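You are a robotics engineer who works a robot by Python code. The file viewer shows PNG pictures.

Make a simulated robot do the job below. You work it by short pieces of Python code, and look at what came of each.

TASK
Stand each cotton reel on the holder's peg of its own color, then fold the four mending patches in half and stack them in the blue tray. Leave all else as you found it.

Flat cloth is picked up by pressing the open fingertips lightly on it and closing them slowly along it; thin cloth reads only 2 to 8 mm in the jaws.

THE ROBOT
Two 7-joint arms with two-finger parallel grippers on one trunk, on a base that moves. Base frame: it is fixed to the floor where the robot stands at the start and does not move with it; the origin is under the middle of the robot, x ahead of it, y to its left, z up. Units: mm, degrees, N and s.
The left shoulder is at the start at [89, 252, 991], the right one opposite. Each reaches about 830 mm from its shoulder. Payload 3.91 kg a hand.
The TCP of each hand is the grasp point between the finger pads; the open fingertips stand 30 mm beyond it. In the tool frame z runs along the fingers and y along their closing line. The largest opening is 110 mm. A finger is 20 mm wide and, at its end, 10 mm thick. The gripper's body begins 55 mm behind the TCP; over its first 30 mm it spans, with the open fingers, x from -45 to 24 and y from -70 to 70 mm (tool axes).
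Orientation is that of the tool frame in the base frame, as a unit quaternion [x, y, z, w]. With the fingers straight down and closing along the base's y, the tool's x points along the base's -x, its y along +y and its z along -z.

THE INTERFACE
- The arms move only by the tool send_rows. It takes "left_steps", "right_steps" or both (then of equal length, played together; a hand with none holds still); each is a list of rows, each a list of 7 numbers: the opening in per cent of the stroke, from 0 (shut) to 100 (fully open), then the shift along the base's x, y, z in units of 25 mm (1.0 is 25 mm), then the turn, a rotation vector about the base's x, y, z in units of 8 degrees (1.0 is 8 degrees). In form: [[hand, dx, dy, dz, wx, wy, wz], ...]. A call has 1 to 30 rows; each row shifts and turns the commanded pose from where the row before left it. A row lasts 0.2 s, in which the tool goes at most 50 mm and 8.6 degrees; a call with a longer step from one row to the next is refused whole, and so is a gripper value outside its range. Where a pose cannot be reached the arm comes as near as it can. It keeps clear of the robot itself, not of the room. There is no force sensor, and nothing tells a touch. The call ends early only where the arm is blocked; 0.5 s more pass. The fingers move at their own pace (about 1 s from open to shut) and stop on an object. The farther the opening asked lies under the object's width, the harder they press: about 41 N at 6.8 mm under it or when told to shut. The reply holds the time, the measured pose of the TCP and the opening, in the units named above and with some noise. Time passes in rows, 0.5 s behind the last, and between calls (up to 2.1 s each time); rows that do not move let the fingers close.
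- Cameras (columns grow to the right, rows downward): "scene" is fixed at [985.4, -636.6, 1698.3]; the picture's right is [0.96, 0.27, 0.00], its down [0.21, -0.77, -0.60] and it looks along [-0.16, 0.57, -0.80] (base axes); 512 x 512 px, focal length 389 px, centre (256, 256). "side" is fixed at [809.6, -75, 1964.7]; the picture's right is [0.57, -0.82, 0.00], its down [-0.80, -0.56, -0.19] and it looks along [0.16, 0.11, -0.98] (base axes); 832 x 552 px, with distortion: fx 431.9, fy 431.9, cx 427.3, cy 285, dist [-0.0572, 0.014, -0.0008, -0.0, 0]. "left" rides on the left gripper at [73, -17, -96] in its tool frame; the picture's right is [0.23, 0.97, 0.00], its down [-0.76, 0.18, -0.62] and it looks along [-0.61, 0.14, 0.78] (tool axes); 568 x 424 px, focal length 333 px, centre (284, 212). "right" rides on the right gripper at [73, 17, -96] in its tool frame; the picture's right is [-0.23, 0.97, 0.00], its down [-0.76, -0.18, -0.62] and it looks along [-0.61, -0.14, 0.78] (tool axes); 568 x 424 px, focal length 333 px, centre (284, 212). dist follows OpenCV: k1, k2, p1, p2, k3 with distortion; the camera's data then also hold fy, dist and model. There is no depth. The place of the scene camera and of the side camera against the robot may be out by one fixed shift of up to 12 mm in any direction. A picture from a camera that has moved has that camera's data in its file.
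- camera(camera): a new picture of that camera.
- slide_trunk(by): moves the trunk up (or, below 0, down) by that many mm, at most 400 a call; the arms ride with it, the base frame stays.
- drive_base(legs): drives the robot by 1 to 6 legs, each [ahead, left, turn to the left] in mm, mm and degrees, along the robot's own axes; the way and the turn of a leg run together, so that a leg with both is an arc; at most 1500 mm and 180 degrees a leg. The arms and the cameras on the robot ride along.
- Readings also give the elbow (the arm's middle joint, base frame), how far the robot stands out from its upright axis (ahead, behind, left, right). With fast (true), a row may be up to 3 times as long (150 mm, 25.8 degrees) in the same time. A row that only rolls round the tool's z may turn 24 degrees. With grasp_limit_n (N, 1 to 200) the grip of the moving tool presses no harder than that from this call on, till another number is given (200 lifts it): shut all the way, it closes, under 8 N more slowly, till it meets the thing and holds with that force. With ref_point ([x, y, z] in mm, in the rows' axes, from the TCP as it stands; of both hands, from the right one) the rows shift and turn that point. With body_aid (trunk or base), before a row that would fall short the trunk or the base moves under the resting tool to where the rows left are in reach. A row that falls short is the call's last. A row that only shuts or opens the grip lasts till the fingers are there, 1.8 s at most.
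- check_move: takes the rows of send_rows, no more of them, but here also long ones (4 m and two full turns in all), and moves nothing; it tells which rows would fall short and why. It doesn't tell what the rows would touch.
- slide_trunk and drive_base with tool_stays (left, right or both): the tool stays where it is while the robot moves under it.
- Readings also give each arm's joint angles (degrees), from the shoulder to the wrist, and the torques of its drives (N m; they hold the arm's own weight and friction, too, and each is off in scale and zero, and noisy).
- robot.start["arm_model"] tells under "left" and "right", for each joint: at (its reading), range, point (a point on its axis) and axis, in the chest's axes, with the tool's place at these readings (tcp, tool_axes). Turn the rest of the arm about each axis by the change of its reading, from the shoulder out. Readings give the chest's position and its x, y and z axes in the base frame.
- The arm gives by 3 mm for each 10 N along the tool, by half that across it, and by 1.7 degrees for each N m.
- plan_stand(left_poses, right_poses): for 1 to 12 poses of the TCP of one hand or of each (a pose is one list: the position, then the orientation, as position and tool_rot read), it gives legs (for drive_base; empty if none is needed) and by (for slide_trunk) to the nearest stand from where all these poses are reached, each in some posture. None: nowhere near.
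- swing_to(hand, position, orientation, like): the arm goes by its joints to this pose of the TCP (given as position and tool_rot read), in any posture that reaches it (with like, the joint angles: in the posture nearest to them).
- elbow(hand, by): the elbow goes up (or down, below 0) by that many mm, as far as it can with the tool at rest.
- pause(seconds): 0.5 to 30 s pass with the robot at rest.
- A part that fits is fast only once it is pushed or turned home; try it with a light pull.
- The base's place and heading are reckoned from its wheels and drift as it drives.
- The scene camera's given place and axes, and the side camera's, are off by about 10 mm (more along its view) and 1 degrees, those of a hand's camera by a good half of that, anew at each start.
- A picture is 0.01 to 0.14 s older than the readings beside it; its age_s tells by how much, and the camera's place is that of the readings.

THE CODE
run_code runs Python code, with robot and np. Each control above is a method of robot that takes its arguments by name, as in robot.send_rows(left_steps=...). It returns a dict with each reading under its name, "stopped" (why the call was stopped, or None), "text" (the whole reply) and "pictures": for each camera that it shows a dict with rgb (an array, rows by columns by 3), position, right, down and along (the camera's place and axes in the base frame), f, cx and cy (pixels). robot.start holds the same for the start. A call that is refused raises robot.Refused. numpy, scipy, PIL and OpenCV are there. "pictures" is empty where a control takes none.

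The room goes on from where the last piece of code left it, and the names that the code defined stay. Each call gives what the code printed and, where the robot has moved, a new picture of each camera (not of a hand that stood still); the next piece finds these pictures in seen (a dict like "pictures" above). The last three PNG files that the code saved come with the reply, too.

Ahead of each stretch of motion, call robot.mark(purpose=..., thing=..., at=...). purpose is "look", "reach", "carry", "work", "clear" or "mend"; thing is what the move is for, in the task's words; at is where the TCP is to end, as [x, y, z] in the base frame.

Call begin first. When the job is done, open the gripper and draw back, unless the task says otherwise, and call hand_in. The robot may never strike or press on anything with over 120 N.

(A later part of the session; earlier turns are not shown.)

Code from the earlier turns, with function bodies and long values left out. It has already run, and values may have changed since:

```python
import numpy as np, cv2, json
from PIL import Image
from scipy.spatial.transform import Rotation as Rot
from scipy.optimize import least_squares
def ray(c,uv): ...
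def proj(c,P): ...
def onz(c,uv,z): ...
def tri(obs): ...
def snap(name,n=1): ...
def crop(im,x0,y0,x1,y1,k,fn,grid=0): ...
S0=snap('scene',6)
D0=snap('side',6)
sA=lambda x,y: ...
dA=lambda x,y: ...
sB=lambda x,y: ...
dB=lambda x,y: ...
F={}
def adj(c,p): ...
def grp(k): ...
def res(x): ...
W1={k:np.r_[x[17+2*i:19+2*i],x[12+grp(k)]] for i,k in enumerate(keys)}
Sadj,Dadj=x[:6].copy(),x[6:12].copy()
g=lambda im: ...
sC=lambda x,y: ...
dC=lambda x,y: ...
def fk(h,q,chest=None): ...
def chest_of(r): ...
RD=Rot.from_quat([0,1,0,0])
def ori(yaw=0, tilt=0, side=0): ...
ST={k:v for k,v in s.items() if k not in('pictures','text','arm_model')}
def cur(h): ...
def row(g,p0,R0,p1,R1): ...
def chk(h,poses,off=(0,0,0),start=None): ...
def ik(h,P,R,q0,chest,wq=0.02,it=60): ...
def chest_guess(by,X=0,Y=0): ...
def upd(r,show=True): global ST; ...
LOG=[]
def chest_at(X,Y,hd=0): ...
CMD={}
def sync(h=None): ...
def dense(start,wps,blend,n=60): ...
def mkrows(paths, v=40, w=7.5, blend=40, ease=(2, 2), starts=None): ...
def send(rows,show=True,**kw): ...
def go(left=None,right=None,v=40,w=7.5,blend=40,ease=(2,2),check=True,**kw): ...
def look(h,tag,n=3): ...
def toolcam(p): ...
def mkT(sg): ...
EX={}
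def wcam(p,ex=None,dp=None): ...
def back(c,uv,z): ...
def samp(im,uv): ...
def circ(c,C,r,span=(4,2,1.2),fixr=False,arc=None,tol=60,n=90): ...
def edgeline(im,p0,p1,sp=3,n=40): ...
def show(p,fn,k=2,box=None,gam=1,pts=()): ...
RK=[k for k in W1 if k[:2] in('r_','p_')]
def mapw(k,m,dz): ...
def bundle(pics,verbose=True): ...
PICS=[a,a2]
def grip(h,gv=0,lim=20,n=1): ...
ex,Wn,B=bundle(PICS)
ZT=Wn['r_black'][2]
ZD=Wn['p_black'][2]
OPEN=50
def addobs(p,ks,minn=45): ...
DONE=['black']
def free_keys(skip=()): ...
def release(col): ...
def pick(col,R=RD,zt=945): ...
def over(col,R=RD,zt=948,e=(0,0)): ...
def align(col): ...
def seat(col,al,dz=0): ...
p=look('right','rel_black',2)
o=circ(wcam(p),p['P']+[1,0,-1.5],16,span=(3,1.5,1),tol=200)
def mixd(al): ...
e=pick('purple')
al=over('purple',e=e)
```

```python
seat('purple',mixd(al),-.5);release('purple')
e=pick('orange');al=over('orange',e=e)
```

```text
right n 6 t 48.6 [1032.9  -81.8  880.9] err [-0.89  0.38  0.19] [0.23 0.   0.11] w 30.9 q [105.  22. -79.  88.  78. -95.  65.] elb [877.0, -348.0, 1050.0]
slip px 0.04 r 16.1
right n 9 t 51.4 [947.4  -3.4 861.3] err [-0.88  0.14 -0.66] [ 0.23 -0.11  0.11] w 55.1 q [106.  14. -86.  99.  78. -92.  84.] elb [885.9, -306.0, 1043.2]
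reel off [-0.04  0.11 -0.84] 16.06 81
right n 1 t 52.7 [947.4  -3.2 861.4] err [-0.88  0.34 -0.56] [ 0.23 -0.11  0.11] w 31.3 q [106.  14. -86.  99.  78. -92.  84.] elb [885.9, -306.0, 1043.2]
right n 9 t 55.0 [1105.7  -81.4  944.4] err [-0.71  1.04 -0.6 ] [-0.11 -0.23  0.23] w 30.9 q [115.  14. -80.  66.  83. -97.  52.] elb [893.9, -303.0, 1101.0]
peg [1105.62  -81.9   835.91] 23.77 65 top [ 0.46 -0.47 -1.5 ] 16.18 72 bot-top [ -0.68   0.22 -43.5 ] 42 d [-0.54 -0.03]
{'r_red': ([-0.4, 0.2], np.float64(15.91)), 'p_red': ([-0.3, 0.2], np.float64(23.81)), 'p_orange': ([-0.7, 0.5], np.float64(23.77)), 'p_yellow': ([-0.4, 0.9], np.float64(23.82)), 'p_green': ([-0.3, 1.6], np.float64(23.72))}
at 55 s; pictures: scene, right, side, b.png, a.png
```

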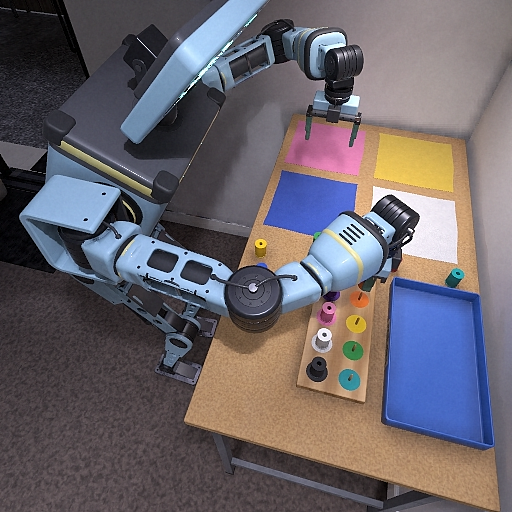

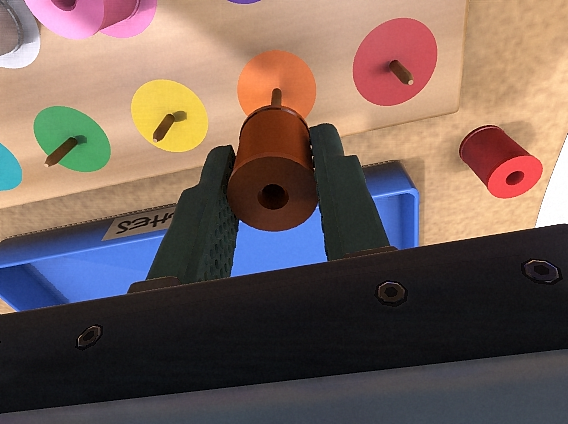

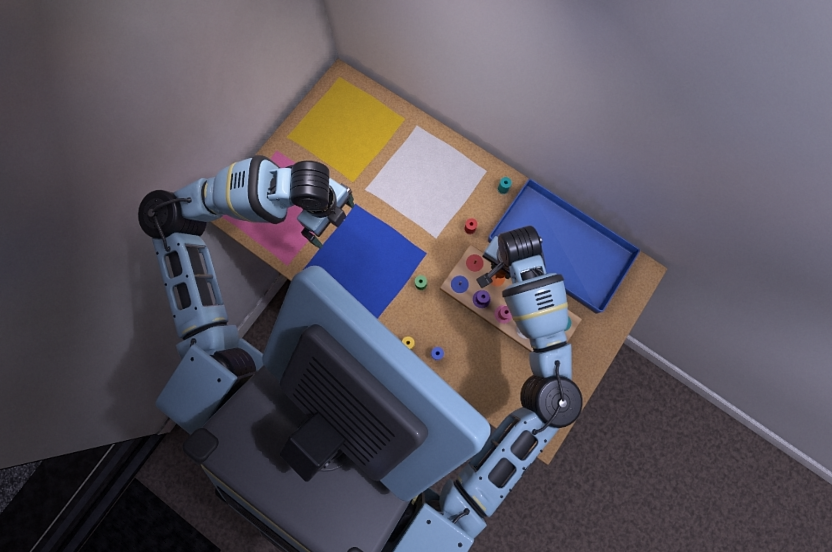

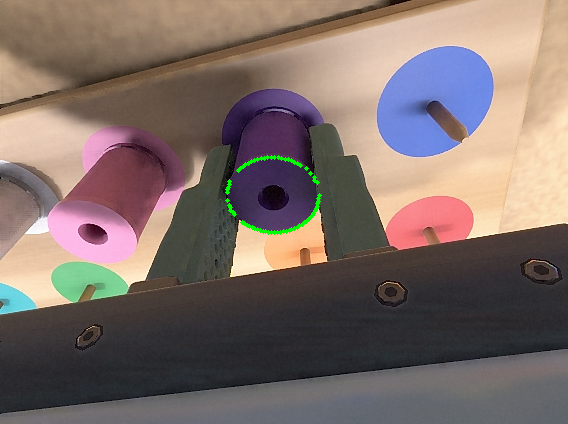

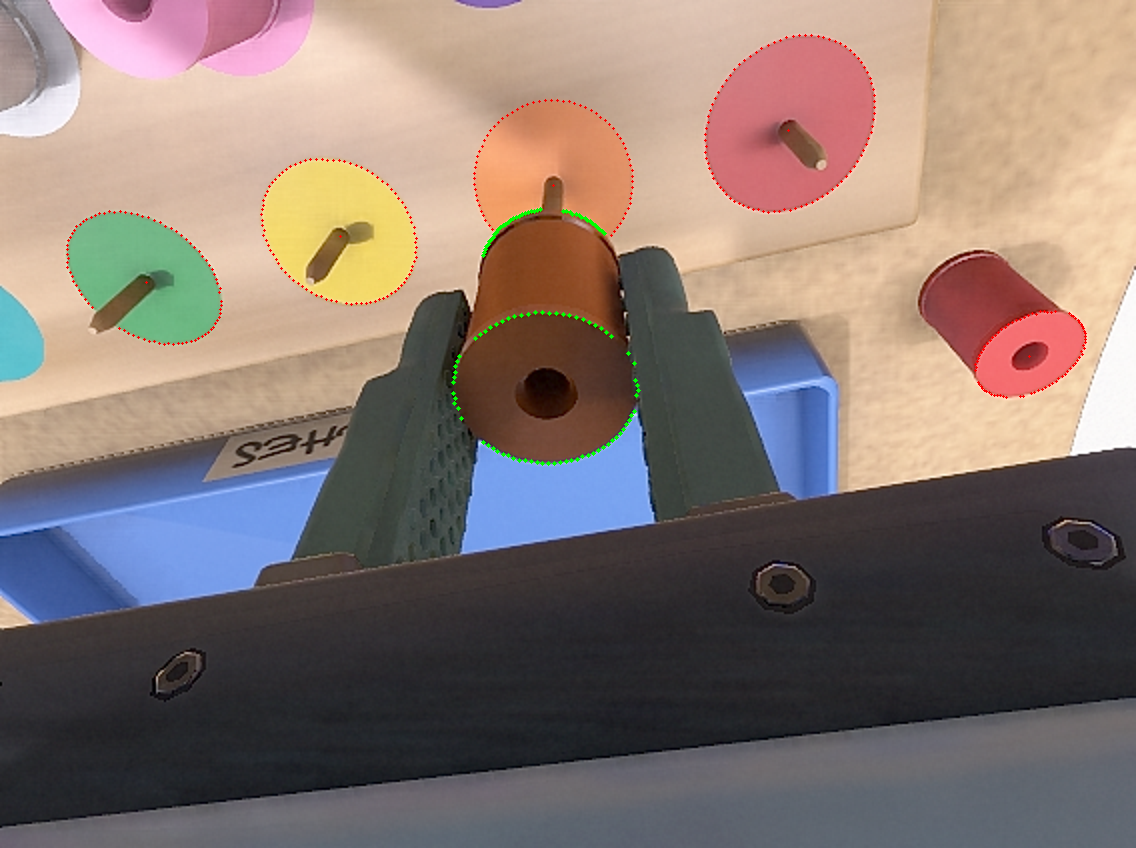

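```python
seat('orange',mixd(al),-.8);release('orange')
e=pick('blue');al=over('blue',e=e)
```

```text
right n 6 t 56.4 [1105.9  -82.1  879.5] err [-0.38  0.51 -0.91] [-0.11 -0.11  0.11] w 30.9 q [110.  14. -83.  65.  80. -91.  51.] elb [891.1, -303.2, 1070.1]
slip px 0.0 r 16.17
right n 12 t 59.9 [848.  -68.9 861.1] err [-1.56  0.45 -0.86] [0.23 0.   0.  ] w 55.1 q [103.  27. -87. 126.  76. -94.  98.] elb [862.9, -377.1, 1032.9]
reel off [ 0.93 -0.74 -0.64] 16.16 81
right n 1 t 61.2 [848.1 -68.9 861.1] err [-1.46  0.45 -0.86] [0.23 0.   0.  ] w 30.6 q [103.  27. -87. 126.  76. -94.  98.] elb [862.9, -377.1, 1032.9]
right n 9 t 63.4 [1033.1  -12.9  945.1] err [-0.23  0.1   0.1 ] [-0.11  0.    0.  ] w 30.3 q [116.  11. -83.  80.  86. -96.  69.] elb [896.1, -287.0, 1104.0]
peg [1033.13  -11.96  835.91] 23.79 57 top [ 1.45 -0.71 -1.5 ] 16.32 71 bot-top [ -1.16   0.38 -43.5 ] 49 d [-1.42  1.64]
{'p_blue': ([-1.1, 1.0], np.float64(23.79)), 'p_yellow': ([-1.3, 1.7], np.float64(23.84)), 'p_green': ([-1.6, 2.5], np.float64(23.6))}
at 63 s; pictures: scene, right, side, b.png, a.png
```

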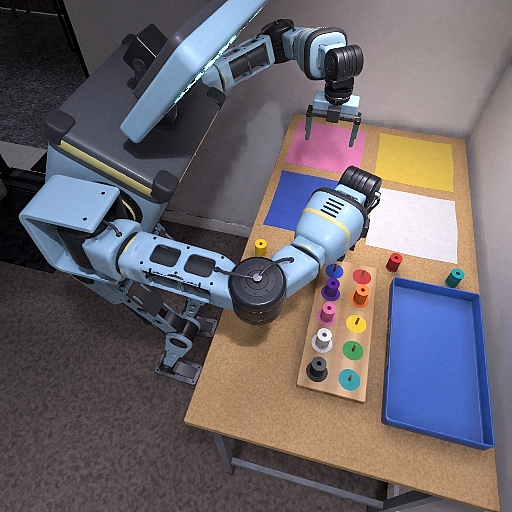

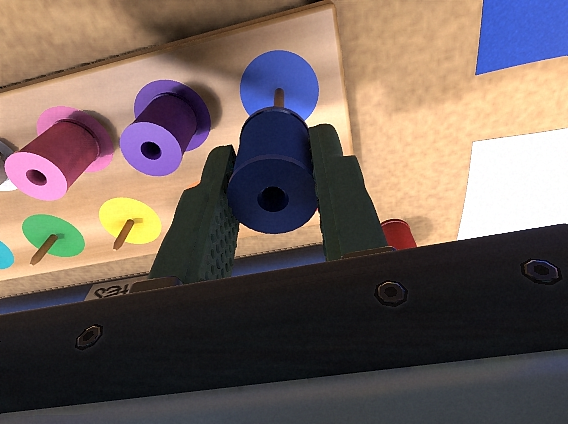

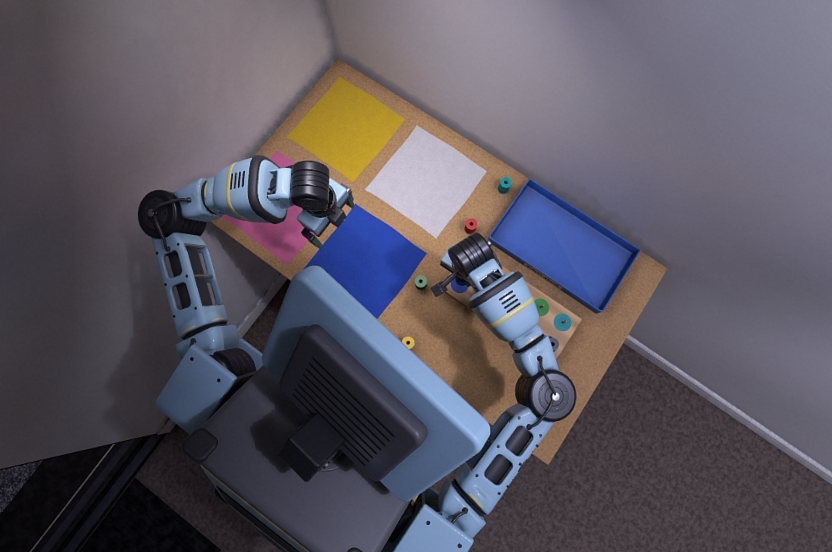

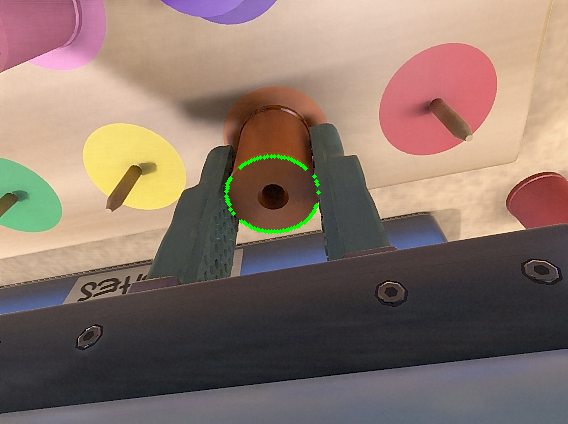

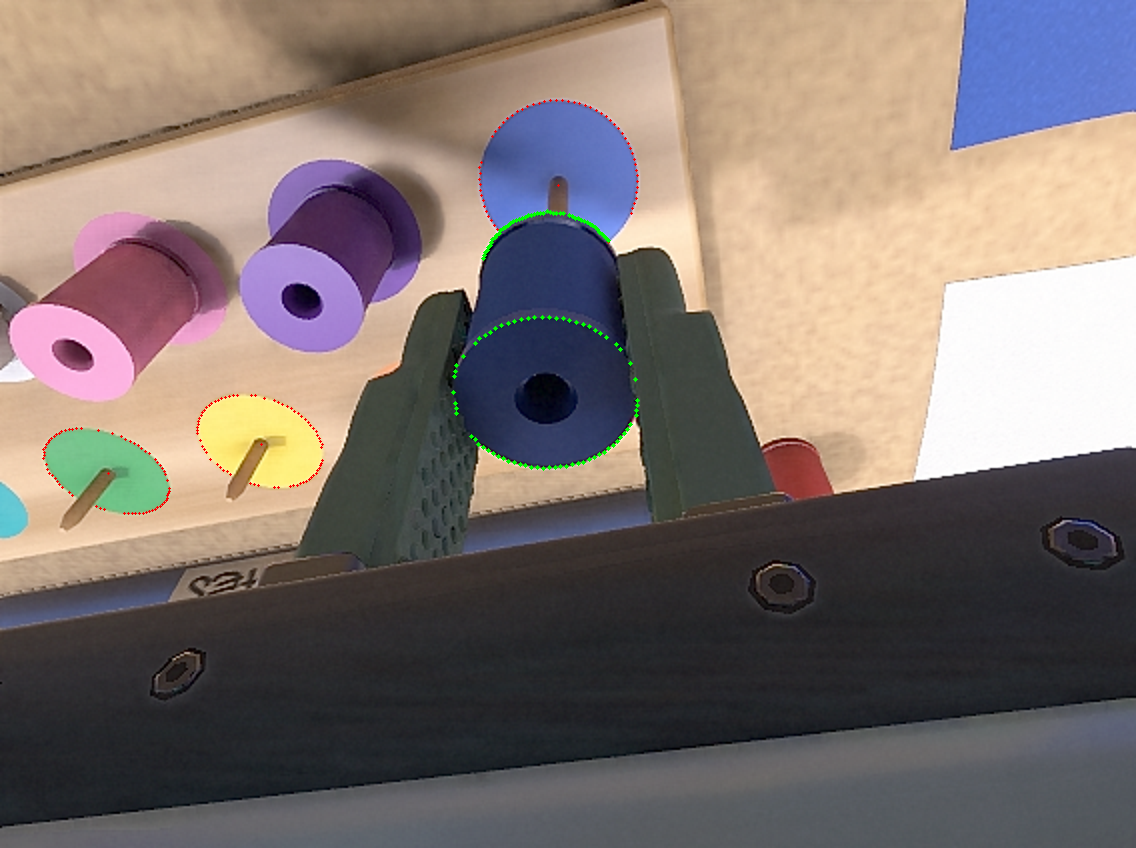

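```python
seat('blue',mixd(al),-1.0);release('blue')
CMD['right']=(cur('right')[0],CMD['right'][1])
e=pick('yellow');al=over('yellow',e=e)
```

```text
right n 6 t 65.1 [1032.1  -11.5  879.6] err [-0.51  0.09 -0.61] [-0.11 -0.11  0.  ] w 30.3 q [111.  11. -87.  80.  82. -90.  69.] elb [893.1, -286.9, 1072.1]
slip px 0.06 r 16.33
right n 11 t 68.3 [827.5   6.7 862.3] err [-0.31 -0.46  0.34] [0.11 0.11 0.  ] w 55.4 q [107.  13. -92. 119.  78. -92. 107.] elb [887.9, -296.0, 1049.1]
reel off [-0.06 -0.04 -1.84] 16.2 78
right n 1 t 69.9 [827.6   6.6 862.7] err [-0.21 -0.56  0.74] [0.23 0.11 0.  ] w 30.9 q [107.  13. -92. 119.  78. -92. 107.] elb [887.9, -296.0, 1049.1]
right n 12 t 72.9 [1106.3 -152.7  945.9] err [-0.15 -0.29  0.9 ] [-0.34 -0.11  0.11] w 30.9 q [116.  24. -82.  72.  86. -96.  48.] elb [880.0, -359.9, 1107.9]
peg [1105.78 -152.04  835.91] 23.81 49 top [-0.62 -0.41 -1.5 ] 16.16 77 bot-top [ -0.6   -0.03 -43.5 ] 48 d [0.11 1.07]
{'p_red': ([-0.6, -0.2], np.float64(23.83)), 'p_yellow': ([-0.6, 0.4], np.float64(23.81)), 'p_green': ([-0.5, 0.9], np.float64(23.74)), 'p_teal': ([-0.5, 1.9], np.float64(23.68))}
at 73 s; pictures: scene, right, side, b.png, a.png
```

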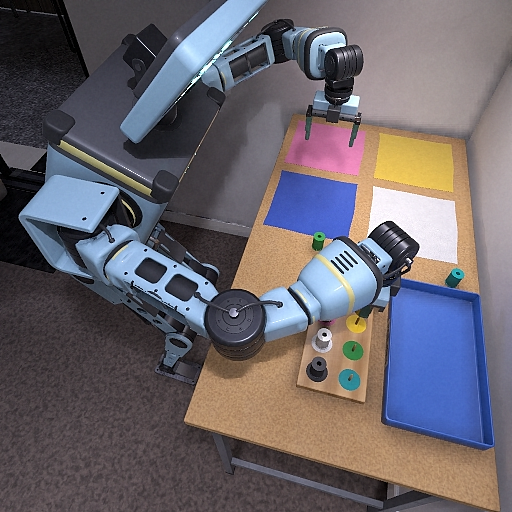

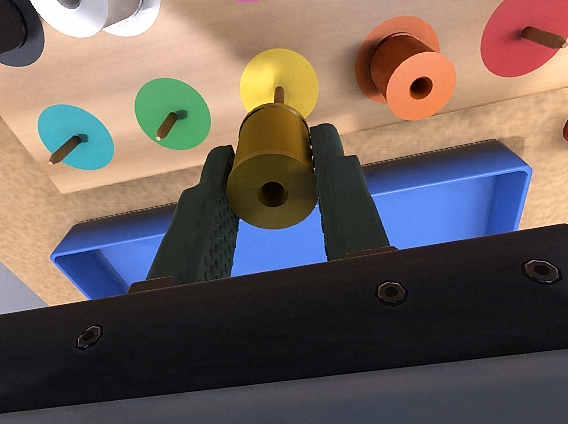

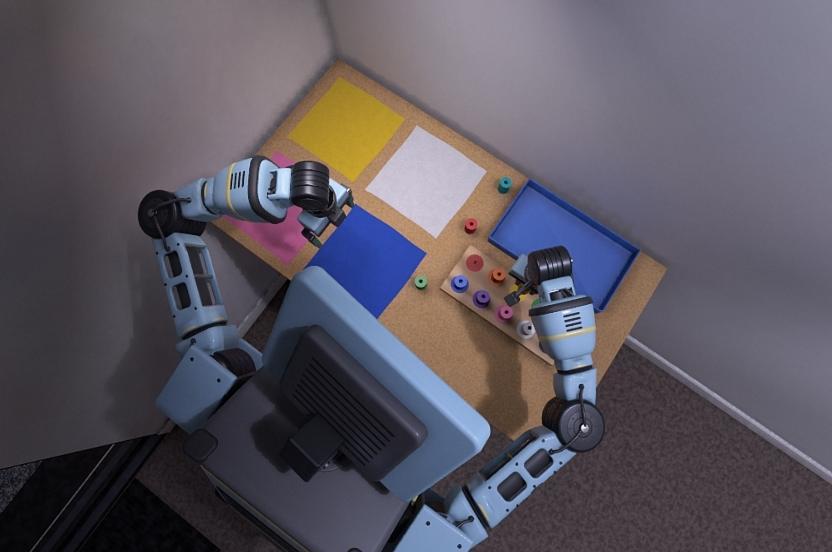

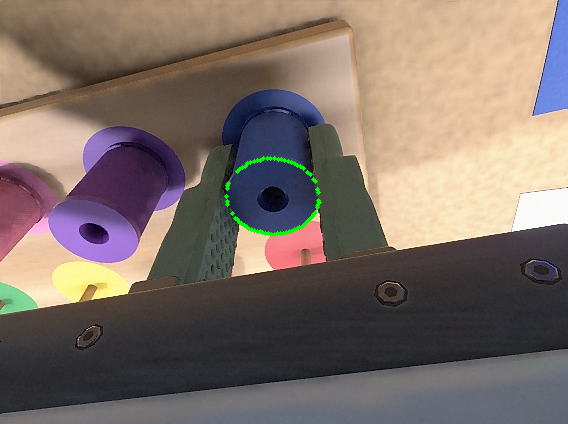

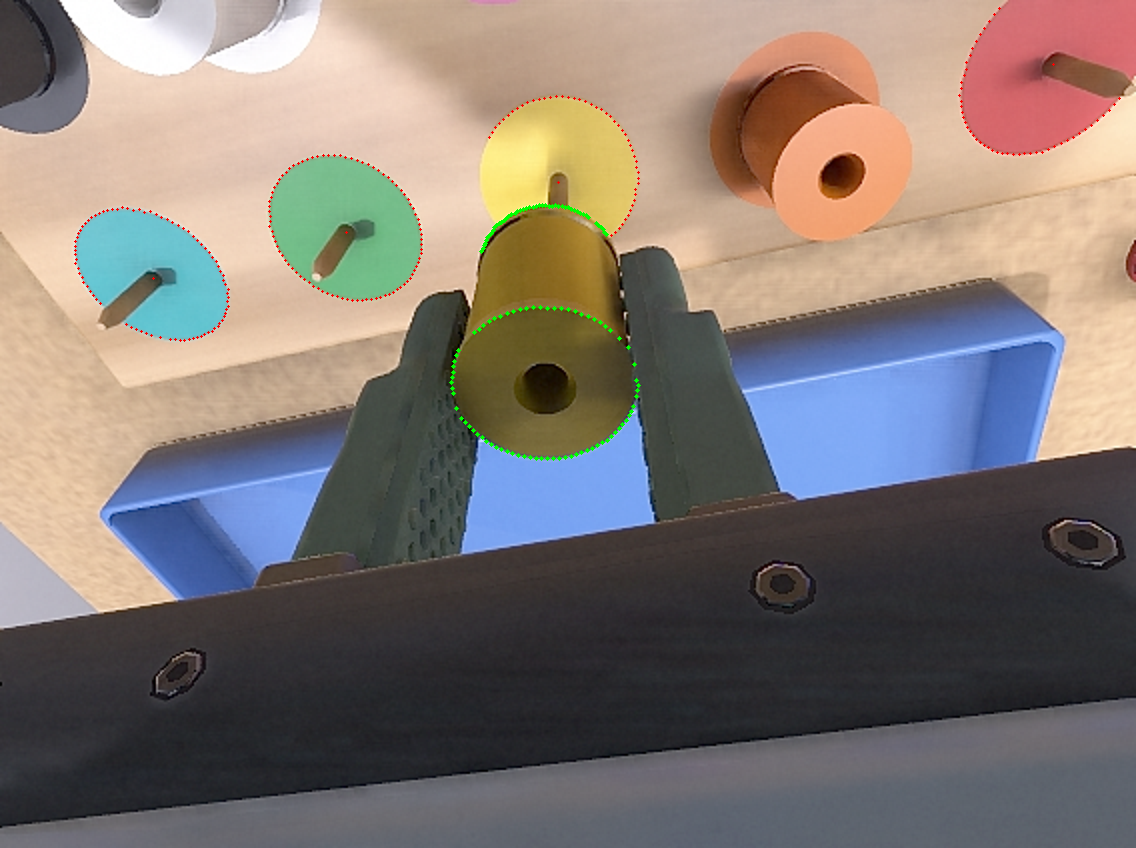

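```python
seat('yellow',mixd(al),-1.0);release('yellow')
e=pick('green');al=over('green',e=e)
```

```text
right n 6 t 74.6 [1107.1 -151.   881. ] err [0.18 0.33 0.79] [0.11 0.   0.11] w 30.9 q [111.  24. -85.  71.  83. -90.  48.] elb [879.0, -359.1, 1077.0]
slip px 0.15 r 16.12
right n 13 t 78.1 [976.4  74.2 862.1] err [-0.33  0.34  0.14] [0.23 0.   0.  ] w 55.1 q [108.   0. -88.  79.  80. -90.  79.] elb [891.0, -223.0, 1058.0]
reel off [-0.67 -0.01 -1.64] 15.95 82
right n 1 t 79.4 [976.4  74.1 862.6] err [-0.33  0.24  0.64] [0.23 0.   0.  ] w 31.3 q [108.   0. -88.  79.  80. -90.  79.] elb [890.9, -223.2, 1059.1]
right n 12 t 82.2 [1107.1 -222.9  945.7] err [-0.24 -0.45  0.7 ] [-0.23 -0.11  0.  ] w 31.3 q [116.  32. -82.  75.  86. -96.  42.] elb [860.9, -406.9, 1107.1]
peg [1106.44 -222.16  835.91] 23.75 47 top [-1.04 -0.17 -1.5 ] 15.9 72 bot-top [ -0.15   0.25 -43.5 ] 34 d [0.38 0.92]
{'p_green': ([-0.2, 0.3], np.float64(23.75)), 'p_teal': ([-0.2, 1.1], np.float64(23.72))}
at 82 s; pictures: scene, right, side, b.png, a.png
```

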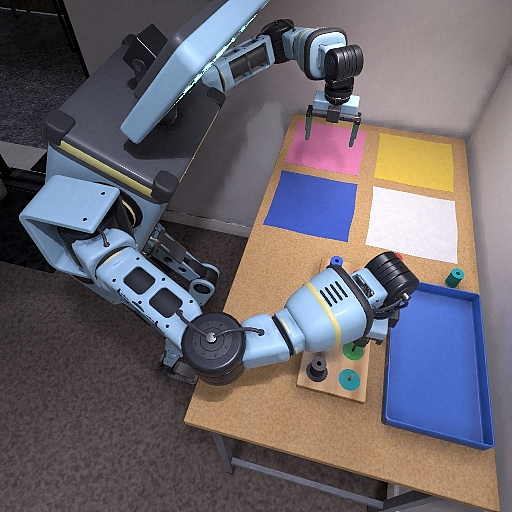

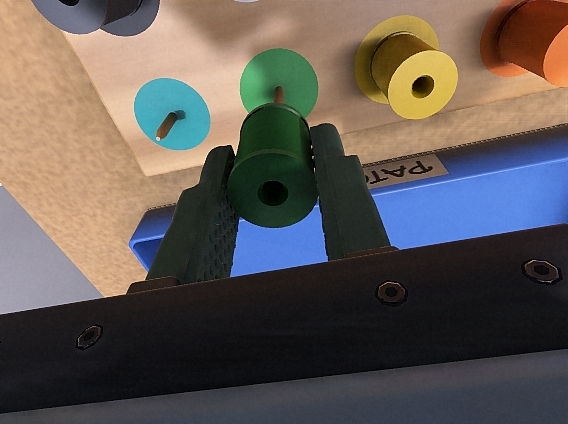

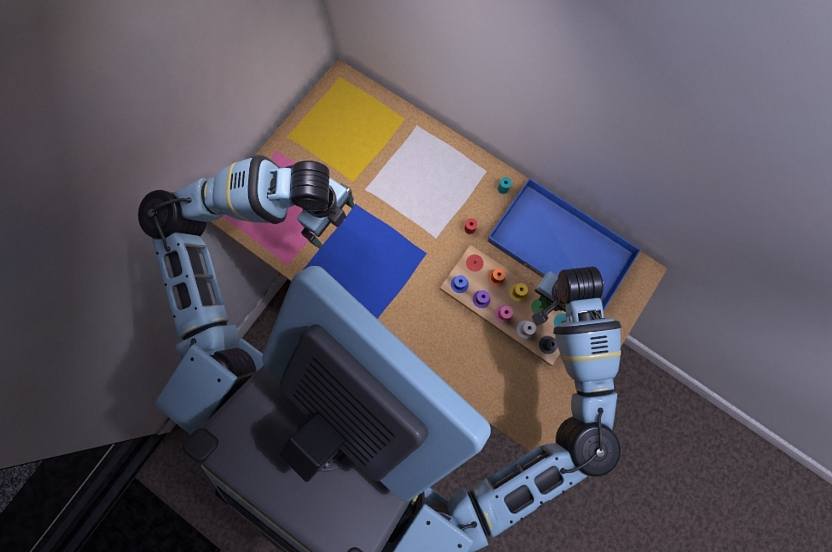

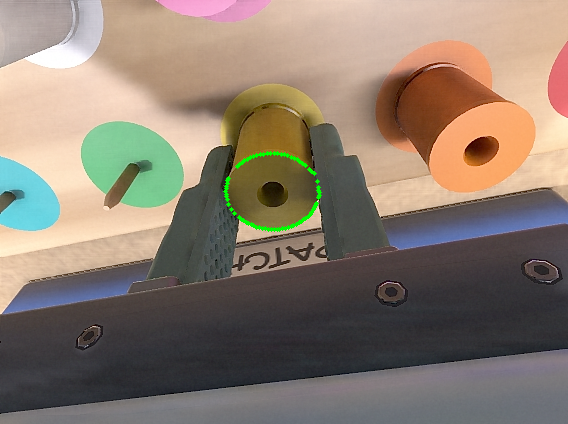

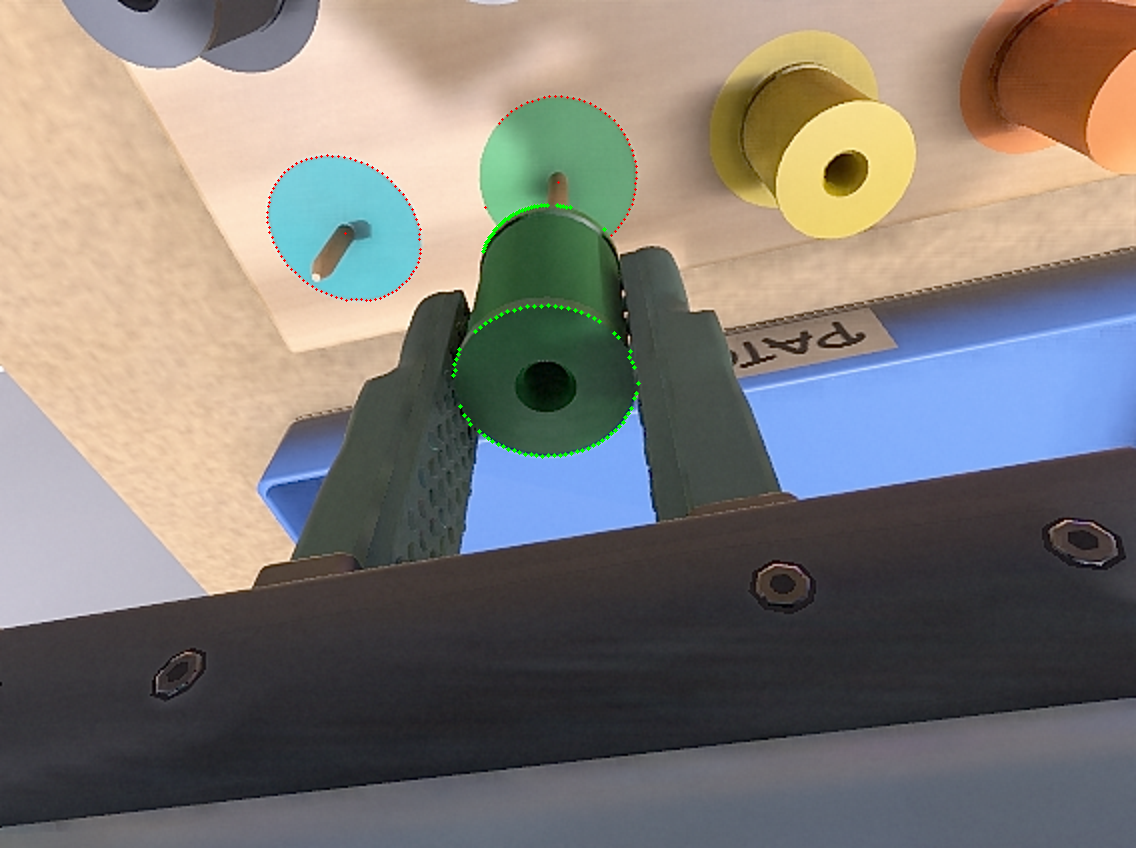

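```python
seat('green',mixd(al),-1.0);release('green')
ex,Wn2,B=bundle(PICS,False);print(ex,B['m'],B['dz'],B['rr'],B['rp'])
Wn=Wn2;EX['right']=ex;ZT=Wn['r_black'][2];ZD=Wn['p_black'][2];ZTAB=ZT-44;print(ZT,ZD,ZTAB)
oth=[k for k in F if k not in RK and not k.startswith('pt')]
def res2(x):
    a_=adj(S0,x[:6]);b_=adj(D0,x[6:12]);r=[x[0:3]/20,x[3:6]/1.,x[6:9]/20,x[9:12]/1.]
    for k in RK: r+=[(proj(a_,Wn[k])-F[k][0])/(.3 if k!='r_teal' else 2),(proj(b_,Wn[k])-F[k][1])/(.3 if k!='r_teal' else 2)]
    for i,k in enumerate(oth):
        P=np.r_[x[14+2*i:16+2*i],x[13] if k.startswith('tray') else x[12]];w=2 if k.startswith('tray') else .7
        r+=[(proj(a_,P)-F[k][0])/w,(proj(b_,P)-F[k][1])/w]
    r.append([(x[12]-ZTAB)/1]);return np.concatenate(r)
o=least_squares(res2,np.r_[Sadj,Dadj,ZTAB,860,np.concatenate([W1[k][:2] for k in oth])],loss='soft_l1');x=o.x;print(x[:14],np.sqrt(np.mean(o.fun**2)))
Sadj,Dadj=x[:6].copy(),x[6:12].copy();Sc=adj(S0,Sadj);Dc=adj(D0,Dadj)
WM={k:np.r_[x[14+2*i:16+2*i],x[13] if k.startswith('tray') else x[12]] for i,k in enumerate(oth)}
for k in oth:print(k,WM[k])
print('teal',tri([(Sc,F['r_teal'][0]),(Dc,F['r_teal'][1])]),Wn['r_teal'],Wn['r_red'])
print('left wall',onz(Sc,sC(410,643),0),onz(Sc,sC(660,693),0),onz(Dc,dC(557,250),0),onz(Dc,dC(742,5),0))
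print('back wall',onz(Dc,(624,343),0),onz(Dc,(830,481),0))
S1=snap('scene',4);D1=snap('side',4)
crop(g(S1['rgb']),0,0,300,400,3,'a.png');crop(g(D1['rgb']),130,230,530,552,3,'c.png')
print(ST['chest position'],ST['robot x, y, heading'])
```

```text
right n 6 t 83.7 [1107.8 -221.6  881.3] err [-0.01  0.08  1.09] [-0.23 -0.11  0.  ] w 31.3 q [110.  32. -83.  74.  82. -90.  42.] elb [858.9, -404.0, 1074.1]
slip px 0.03 r 15.9
[-7.67  1.37  1.68 -0.28  0.57 -0.1 ] [ -5.29  11.48 835.36   0.17   1.43] 25.238249733404743 16.067606516360073 23.926258568288553
860.5956983379175 835.3574486045128 816.5956983379175
[  0.39   7.9  -17.51   0.18   0.09  -0.29 -11.24   4.78   2.16  -0.02  -0.2    0.34 816.33 851.95] 0.2842641061215343
t_nr [ 784.63 -461.97  816.33]
t_nl [778.5  689.27 816.33]
t_fl [1404.8   693.02  816.33]
t_fr [1410.7  -456.81  816.33]
pink_nl [808.05 651.12 816.33]
pink_fl [1055.61  650.36  816.33]
pink_fr [1055.79  403.32  816.33]
pink_nr [805.72 404.64 816.33]
yel_nl [1107.82  651.81  816.33]
yel_fl [1356.72  650.14  816.33]
yel_fr [1354.39  404.34  816.33]
yel_nr [1105.87  405.43  816.33]
blu_nl [807.98 362.03 816.33]
blu_fl [1058.22  360.14  816.33]
blu_fr [1056.85  112.45  816.33]
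blu_nr [807.64 114.77 816.33]
whi_nl [1107.58  363.65  816.33]
whi_fl [1357.42  361.03  816.33]
whi_fr [1355.7   113.59  816.33]
whi_nr [1106.61  115.09  816.33]
tray_nl [1182.59   -6.3   851.95]
tray_fl [1388.17   -2.35  851.95]
tray_fr [1390.78 -357.09  851.95]
tray_nr [1186.6  -359.16  851.95]
teal (array([1338.46,   45.55,  857.32]), np.float64(0.48888269787344024)) [1337.05   44.52  860.6 ] [1183.4    54.15  860.6 ]
left wall [-98.63 697.98   0.  ] [414.37 702.9    0.  ] [ 12.93 691.85   0.  ] [460.01 696.86   0.  ]
back wall [1418.48 -740.83    0.  ] [ 1431.32 -1834.04     0.  ]
[544.1, -3.3, 1125.5] [493.5, -2.1, 0.4]
at 85 s; pictures: scene, right, side, b.png, a.png, c.png
```

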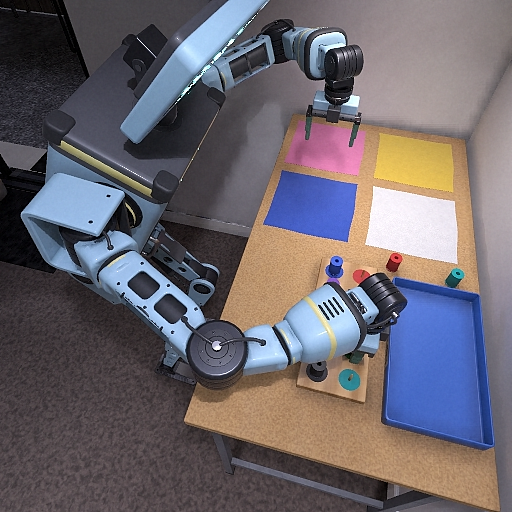

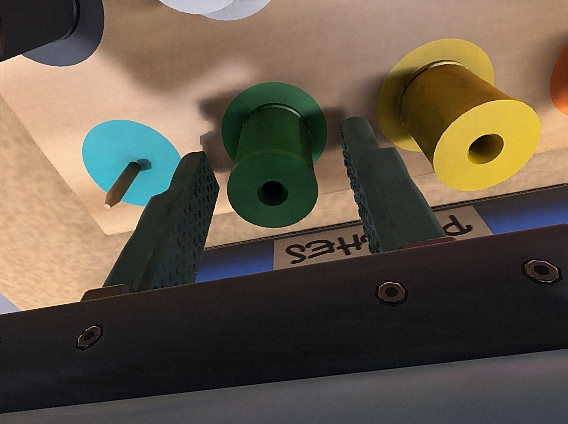

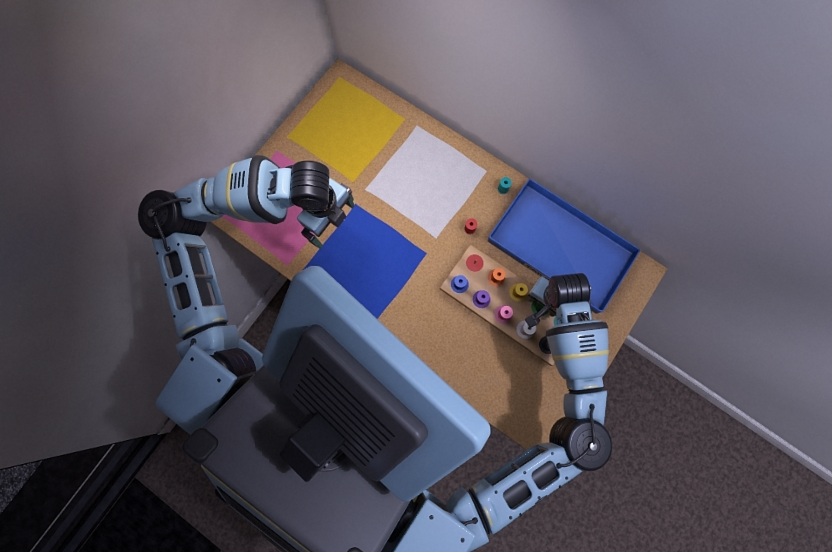

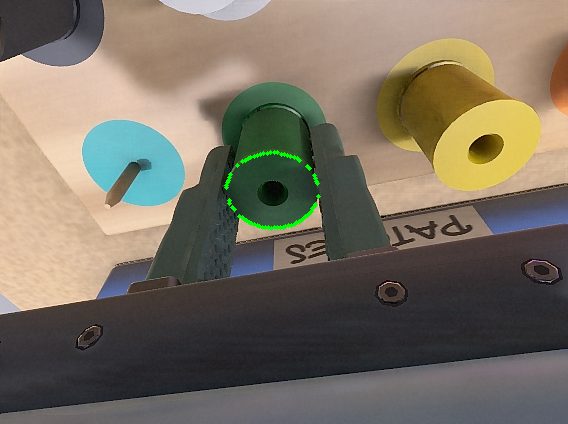

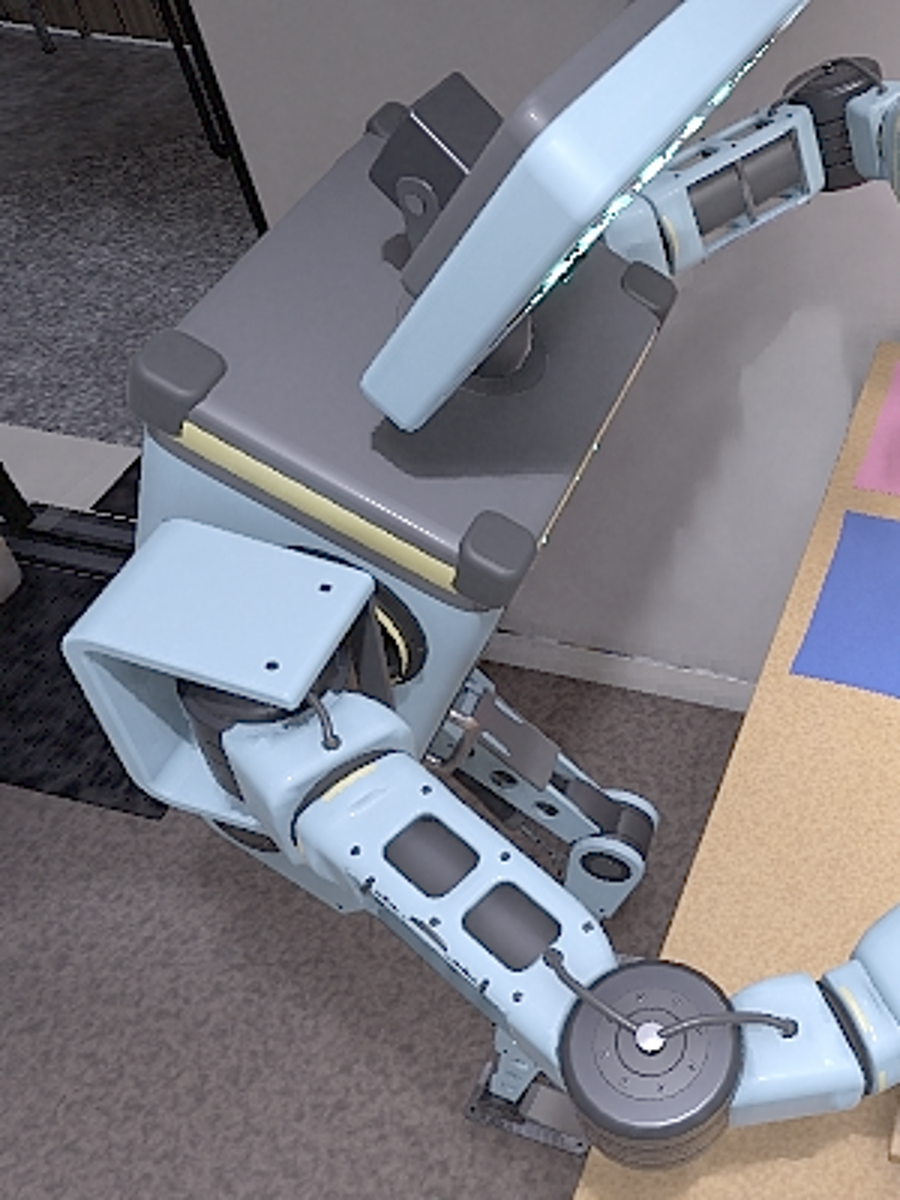

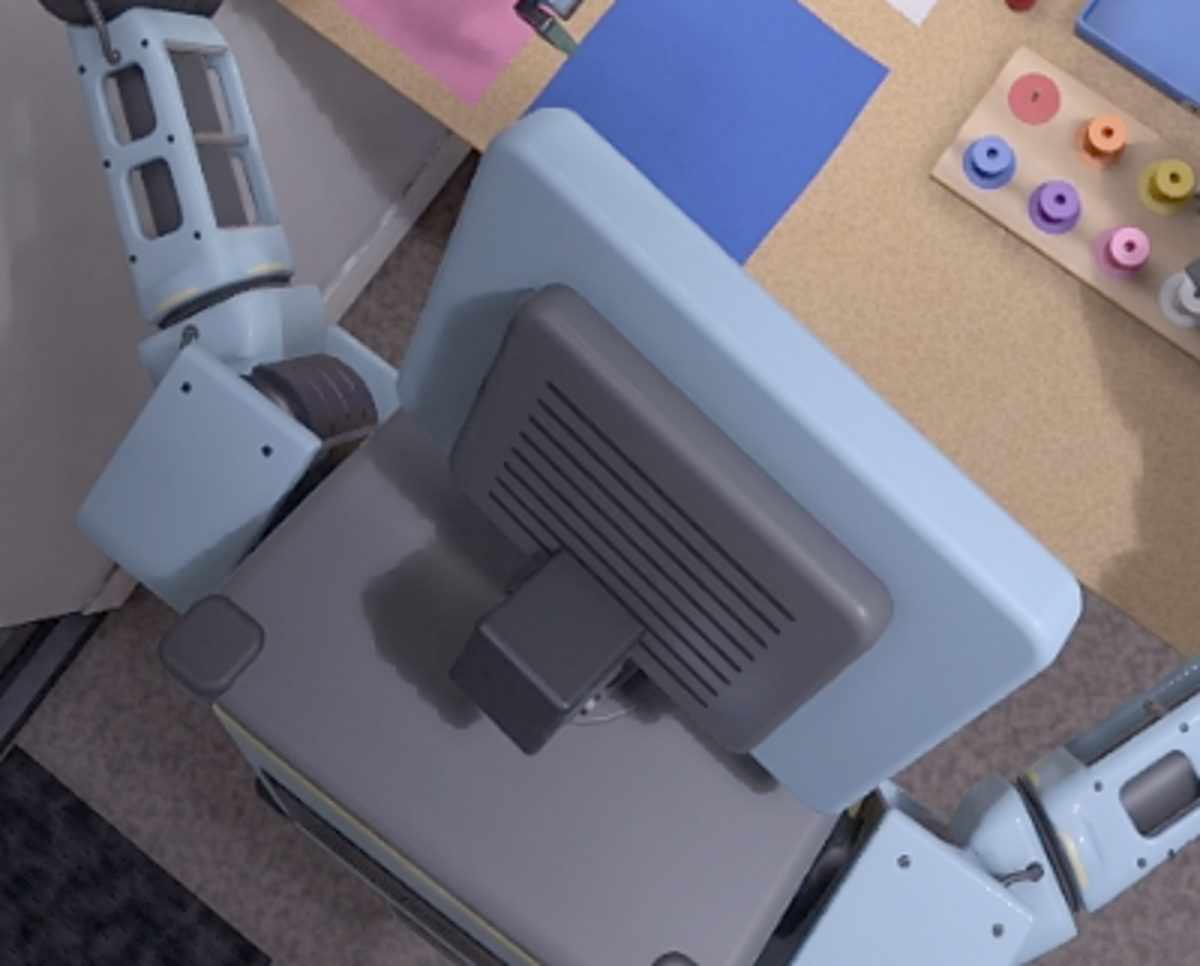

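```python
cp,CC=chest_of(ST)
def f(x):
    xf,xr,w,h=x;L=lambda *v:cp+CC@np.array(v)
    return np.concatenate([proj(Sc,L(xf,-w,h))-np.array(sC(497,540)),proj(Sc,L(xf,w,h))-np.array(sC(648,285)),proj(Sc,L(xr,-w,h))-np.array(sC(180,362)),proj(Dc,L(xr,w,h))-np.array((130+212/3,230+640/3))])
o=least_squares(f,[100,-100,150,100]);print(o.x,o.fun)
def ony(c,uv,y):
    o_,d=ray(c,uv);return o_+d*(y-o_[1])/d[1]
for y in(-170,-150):
  for uv in[(500,605),(428,755),(355,910),(210,815)]:
    P=ony(Sc,sC(*uv),y);print(y,uv,P-[493,0,0],CC.T@(P-cp))
for y in(70,110,150):
  for uv in[(480,665),(497,700),(558,750),(605,865),(655,815)]:
    P=ony(Sc,sC(*uv),y);print('leg',y,uv,P-[493,0,0])
print('head',tri([(Sc,sC(575,215)),(Dc,(130+1075/3,230+610/3))]))
im=[p for p in LOG if p['tag']=='park'][0];Image.fromarray(g(im['rgb'])[:260,:260]).resize((780,780),Image.BICUBIC).save('a.png')
```

```text
[  90.89 -108.83  148.15  124.28] [ 0.04  0.37  0.03 -0.54 -0.11 -0.02  0.38  0.24]
-170 (500, 605) [ 194.57 -170.   1155.93] [ 110.42 -167.73   94.71]
-170 (428, 755) [  97.6  -170.    968.07] [ 115.01 -167.03 -116.65]
-170 (355, 910) [ -60.95 -170.    658.26] [ 123.81 -165.89 -464.56]
-170 (210, 815) [-169.53 -170.    785.54] [ -32.4  -165.11 -404.64]
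-150 (500, 605) [ 181.57 -150.   1133.04] [ 110.06 -147.64   68.46]
-150 (428, 755) [  80.37 -150.    936.99] [ 114.86 -146.91 -152.11]
-150 (355, 910) [ -85.09 -150.    613.67] [ 124.03 -145.72 -515.19]
-150 (210, 815) [-198.41 -150.    746.51] [ -38.98 -144.9  -452.66]
leg 70 (480, 665) [ -3.04  70.   783.55]
leg 70 (497, 700) [  5.08  70.   730.25]
leg 70 (558, 750) [ 63.96  70.   662.96]
leg 70 (605, 865) [ 91.84  70.   436.21]
leg 70 (655, 815) [169.41  70.   576.29]
leg 110 (480, 665) [-31.42 110.   732.19]
leg 110 (497, 700) [-22.84 110.   675.84]
leg 110 (558, 750) [ 39.41 110.   604.69]
leg 110 (605, 865) [ 68.89 110.   364.96]
leg 110 (655, 815) [150.9  110.   513.06]
leg 150 (480, 665) [-59.81 150.   680.82]
leg 150 (497, 700) [-50.77 150.   621.42]
leg 150 (558, 750) [ 14.86 150.   546.42]
leg 150 (605, 865) [ 45.93 150.   293.71]
leg 150 (655, 815) [132.38 150.   449.82]
head (array([ 778.9 , -176.22, 1421.76]), np.float64(1.0807162872719926))
at 85 s; pictures: a.png
```

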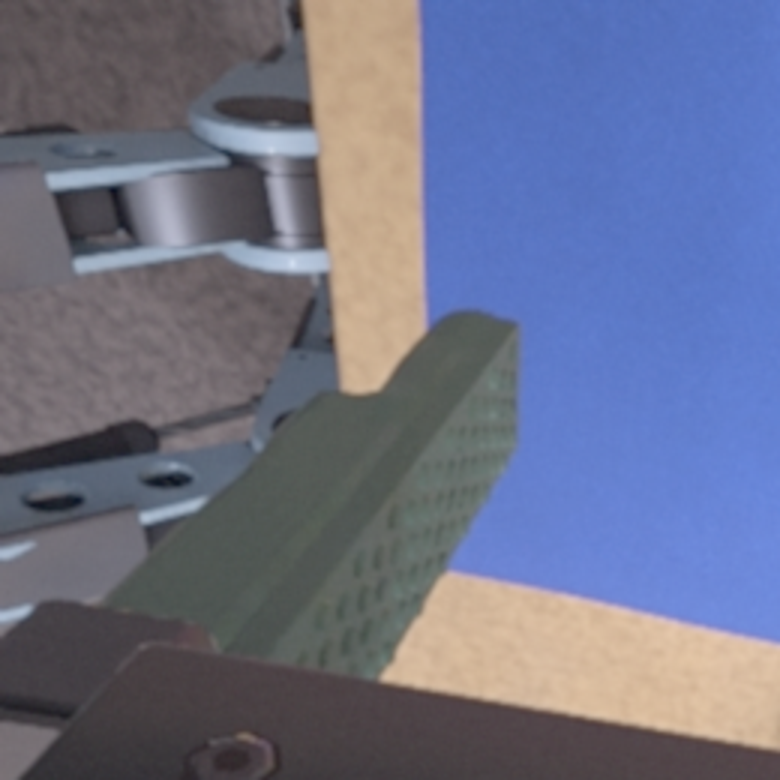

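```python
def oc(h,tilt=0,yaw=0): return Rot.from_euler('z',yaw,degrees=True)*Rot.from_euler('y',-tilt,degrees=True)*ori(90 if h=='right' else -90)
def tcp(tip,R): return np.array(tip,float)-R.apply([0,0,30])
def chk2(seq,off):
    st={h:cur(h) for h in('left','right')};rows={'left':[],'right':[]}
    for L,Rr in seq:
        for h,w in(('left',L),('right',Rr)):
            p,R=st[h];P,Q=(p,R) if w is None else (np.array(w[0],float)-off,w[1]);rows[h].append(row(50,p,R,P,Q));st[h]=(P,Q)
    try: return robot.check_move(left_steps=rows['left'],right_steps=rows['right'])['text']
    except Exception as e: return 'REF '+str(e)
def pair(x,y,z,tilt=0,d=150): return [(tcp([x,y+sg*d/2,z],oc(h,tilt)),oc(h,tilt)) for h,sg in(('left',1),('right',-1))]
B0=np.array([493.5,-2.1,0])
for X,Y in[(720,20),(720,40),(700,20)]:
    off=np.array([X,Y,0])-B0
    print(X,Y,'teal',chk2([(None,([1183,54,950],RD)),(None,([1337,45,950],RD)),(None,([1337,45,862],RD)),(None,([1337,45,950],RD)),(None,([1107,-292,950],RD)),(None,([1107,-292,880],RD))],off))
    for d in(130,150,170):
        print(X,Y,d,chk2([pair(1232,238,900,0,d),pair(1232,238,816,0,d),pair(1232,238,1000,10,d),pair(1300,-170,1000,25,d),pair(1355,-170,930,25,d),pair(1245,-170,826,25,d)],off))
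```

```text
720 20 teal every row is in reach
720 20 130 right hand would fall short: row 1, 2, 3 (row 1: the arm would meet the robot's body; short by 7.0 mm and 2.0 degrees; another posture of the arm reaches the last pose; with body_aid the robot looks for a place from which the rows are in reach)
720 20 150 every row is in reach
720 20 170 every row is in reach
720 40 teal every row is in reach
720 40 130 left hand would fall short: row 4, 5, 6 (row 4: the arm would meet the robot's body; short by 10.0 mm and 0.0 degrees; another posture of the arm reaches the last pose; with body_aid the robot looks for a place from which the rows are in reach)
720 40 150 left hand would fall short: row 5 (row 5: the arm would meet the robot's body; short by 56.0 mm and 0.0 degrees; another posture of the arm reaches the last pose; with body_aid the robot looks for a place from which the rows are in reach)
720 40 170 every row is in reach
700 20 teal every row is in reach
700 20 130 left hand would fall short: row 5 (row 5: the arm would meet the robot's body; short by 45.0 mm and 0.0 degrees; another posture of the arm reaches the last pose; with body_aid the robot looks for a place from which the rows are in reach)
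right hand would fall short: row 1, 2, 3 (row 1: the arm would meet the robot's body; short by 20.0 mm and 5.0 degrees; another posture of the arm reaches the last pose; with body_aid the robot looks for a place from which the rows are in reach)
700 20 150 left hand would fall short: row 5 (row 5: the arm would meet the robot's body; short by 19.0 mm and 0.0 degrees; another posture of the arm reaches the last pose; with body_aid the robot looks for a place from which the rows are in reach)
right hand would fall short: row 1, 2, 3 (row 1: the arm would meet the robot's body; short by 9.0 mm and 2.0 degrees; another posture of the arm reaches the last pose; with body_aid the robot looks for a place from which the rows are in reach)
700 20 170 every row is in reach
at 85 s; pictures: scene, side
```

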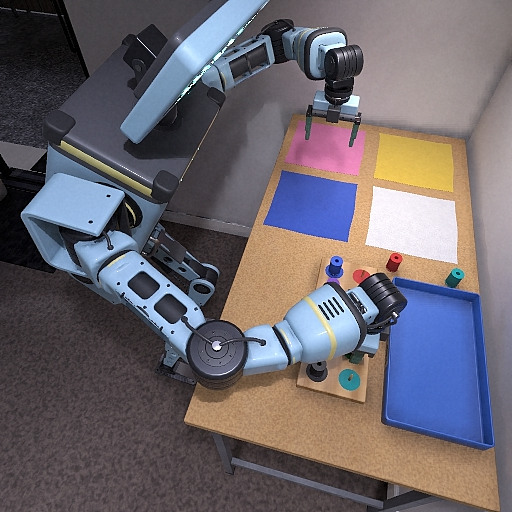

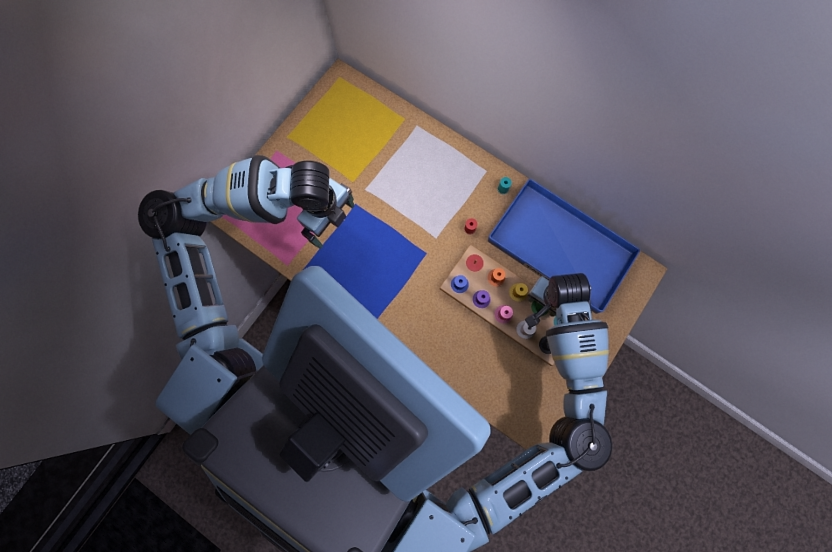

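```python
dB_=np.array([228.5,24,0]);P=Wn['r_red'];p0=CMD['right'][0]
robot.mark(purpose='reach',thing='red cotton reel',at=[float(P[0]),float(P[1]),862])
go(right=[([p0[0],p0[1],960],RD,OPEN),([P[0]-dB_[0],P[1]-dB_[1],950],RD,OPEN)],v=[35,45],blend=35)
r=upd(robot.drive_base(legs=[[228.7,22.4,0]]));sync()
p=look('right','hover_red',4);c=wcam(p);p['obs']={}
for k in['r_red','p_red']:
    o=circ(c,Wn[k],24 if k[0]=='p' else 16.1,span=(8,4,1.5,1))
    if o: p['obs'][k]=o;print(k,o['C']-Wn[k],o['r'],o['n'])
show(p,'a.png',2,None,.8)
```

```text
right n 11 t 87.1 [954.9  30.2 951.3] err [-0.    0.05  1.3 ] [ 0.11 -0.11  0.  ] w 55.4 q [116.   8. -83.  93.  88. -97.  85.] elb [896.9, -271.0, 1105.9]
stopped None t 89.2 base [726.0, 20.1, 0.3] out [530.0, 300.0, 590.0, 330.0] chest [775.5, 19.3, 1125.0]
  left [1177.8, 322.3, 1039.8] [0.704, 0.71, -0.002, 0.001] w 110.2 q [129.1, 59.9, -82.6, 112.4, 101.6, -102.9, -35.8] elb [977.2, 545.9, 1155.0]
  right [1186.3, 52.1, 951.0] [0.0, 1.0, 0.001, 0.0] w 55.4 q [116.2, 8.4, -82.9, 93.0, 88.0, -96.8, 84.7] elb [1128.0, -248.8, 1104.9]
r_red [-2.55 -0.73  0.  ] 16.006025309989692 54
at 89 s; pictures: scene, right, left, side, a.png
```

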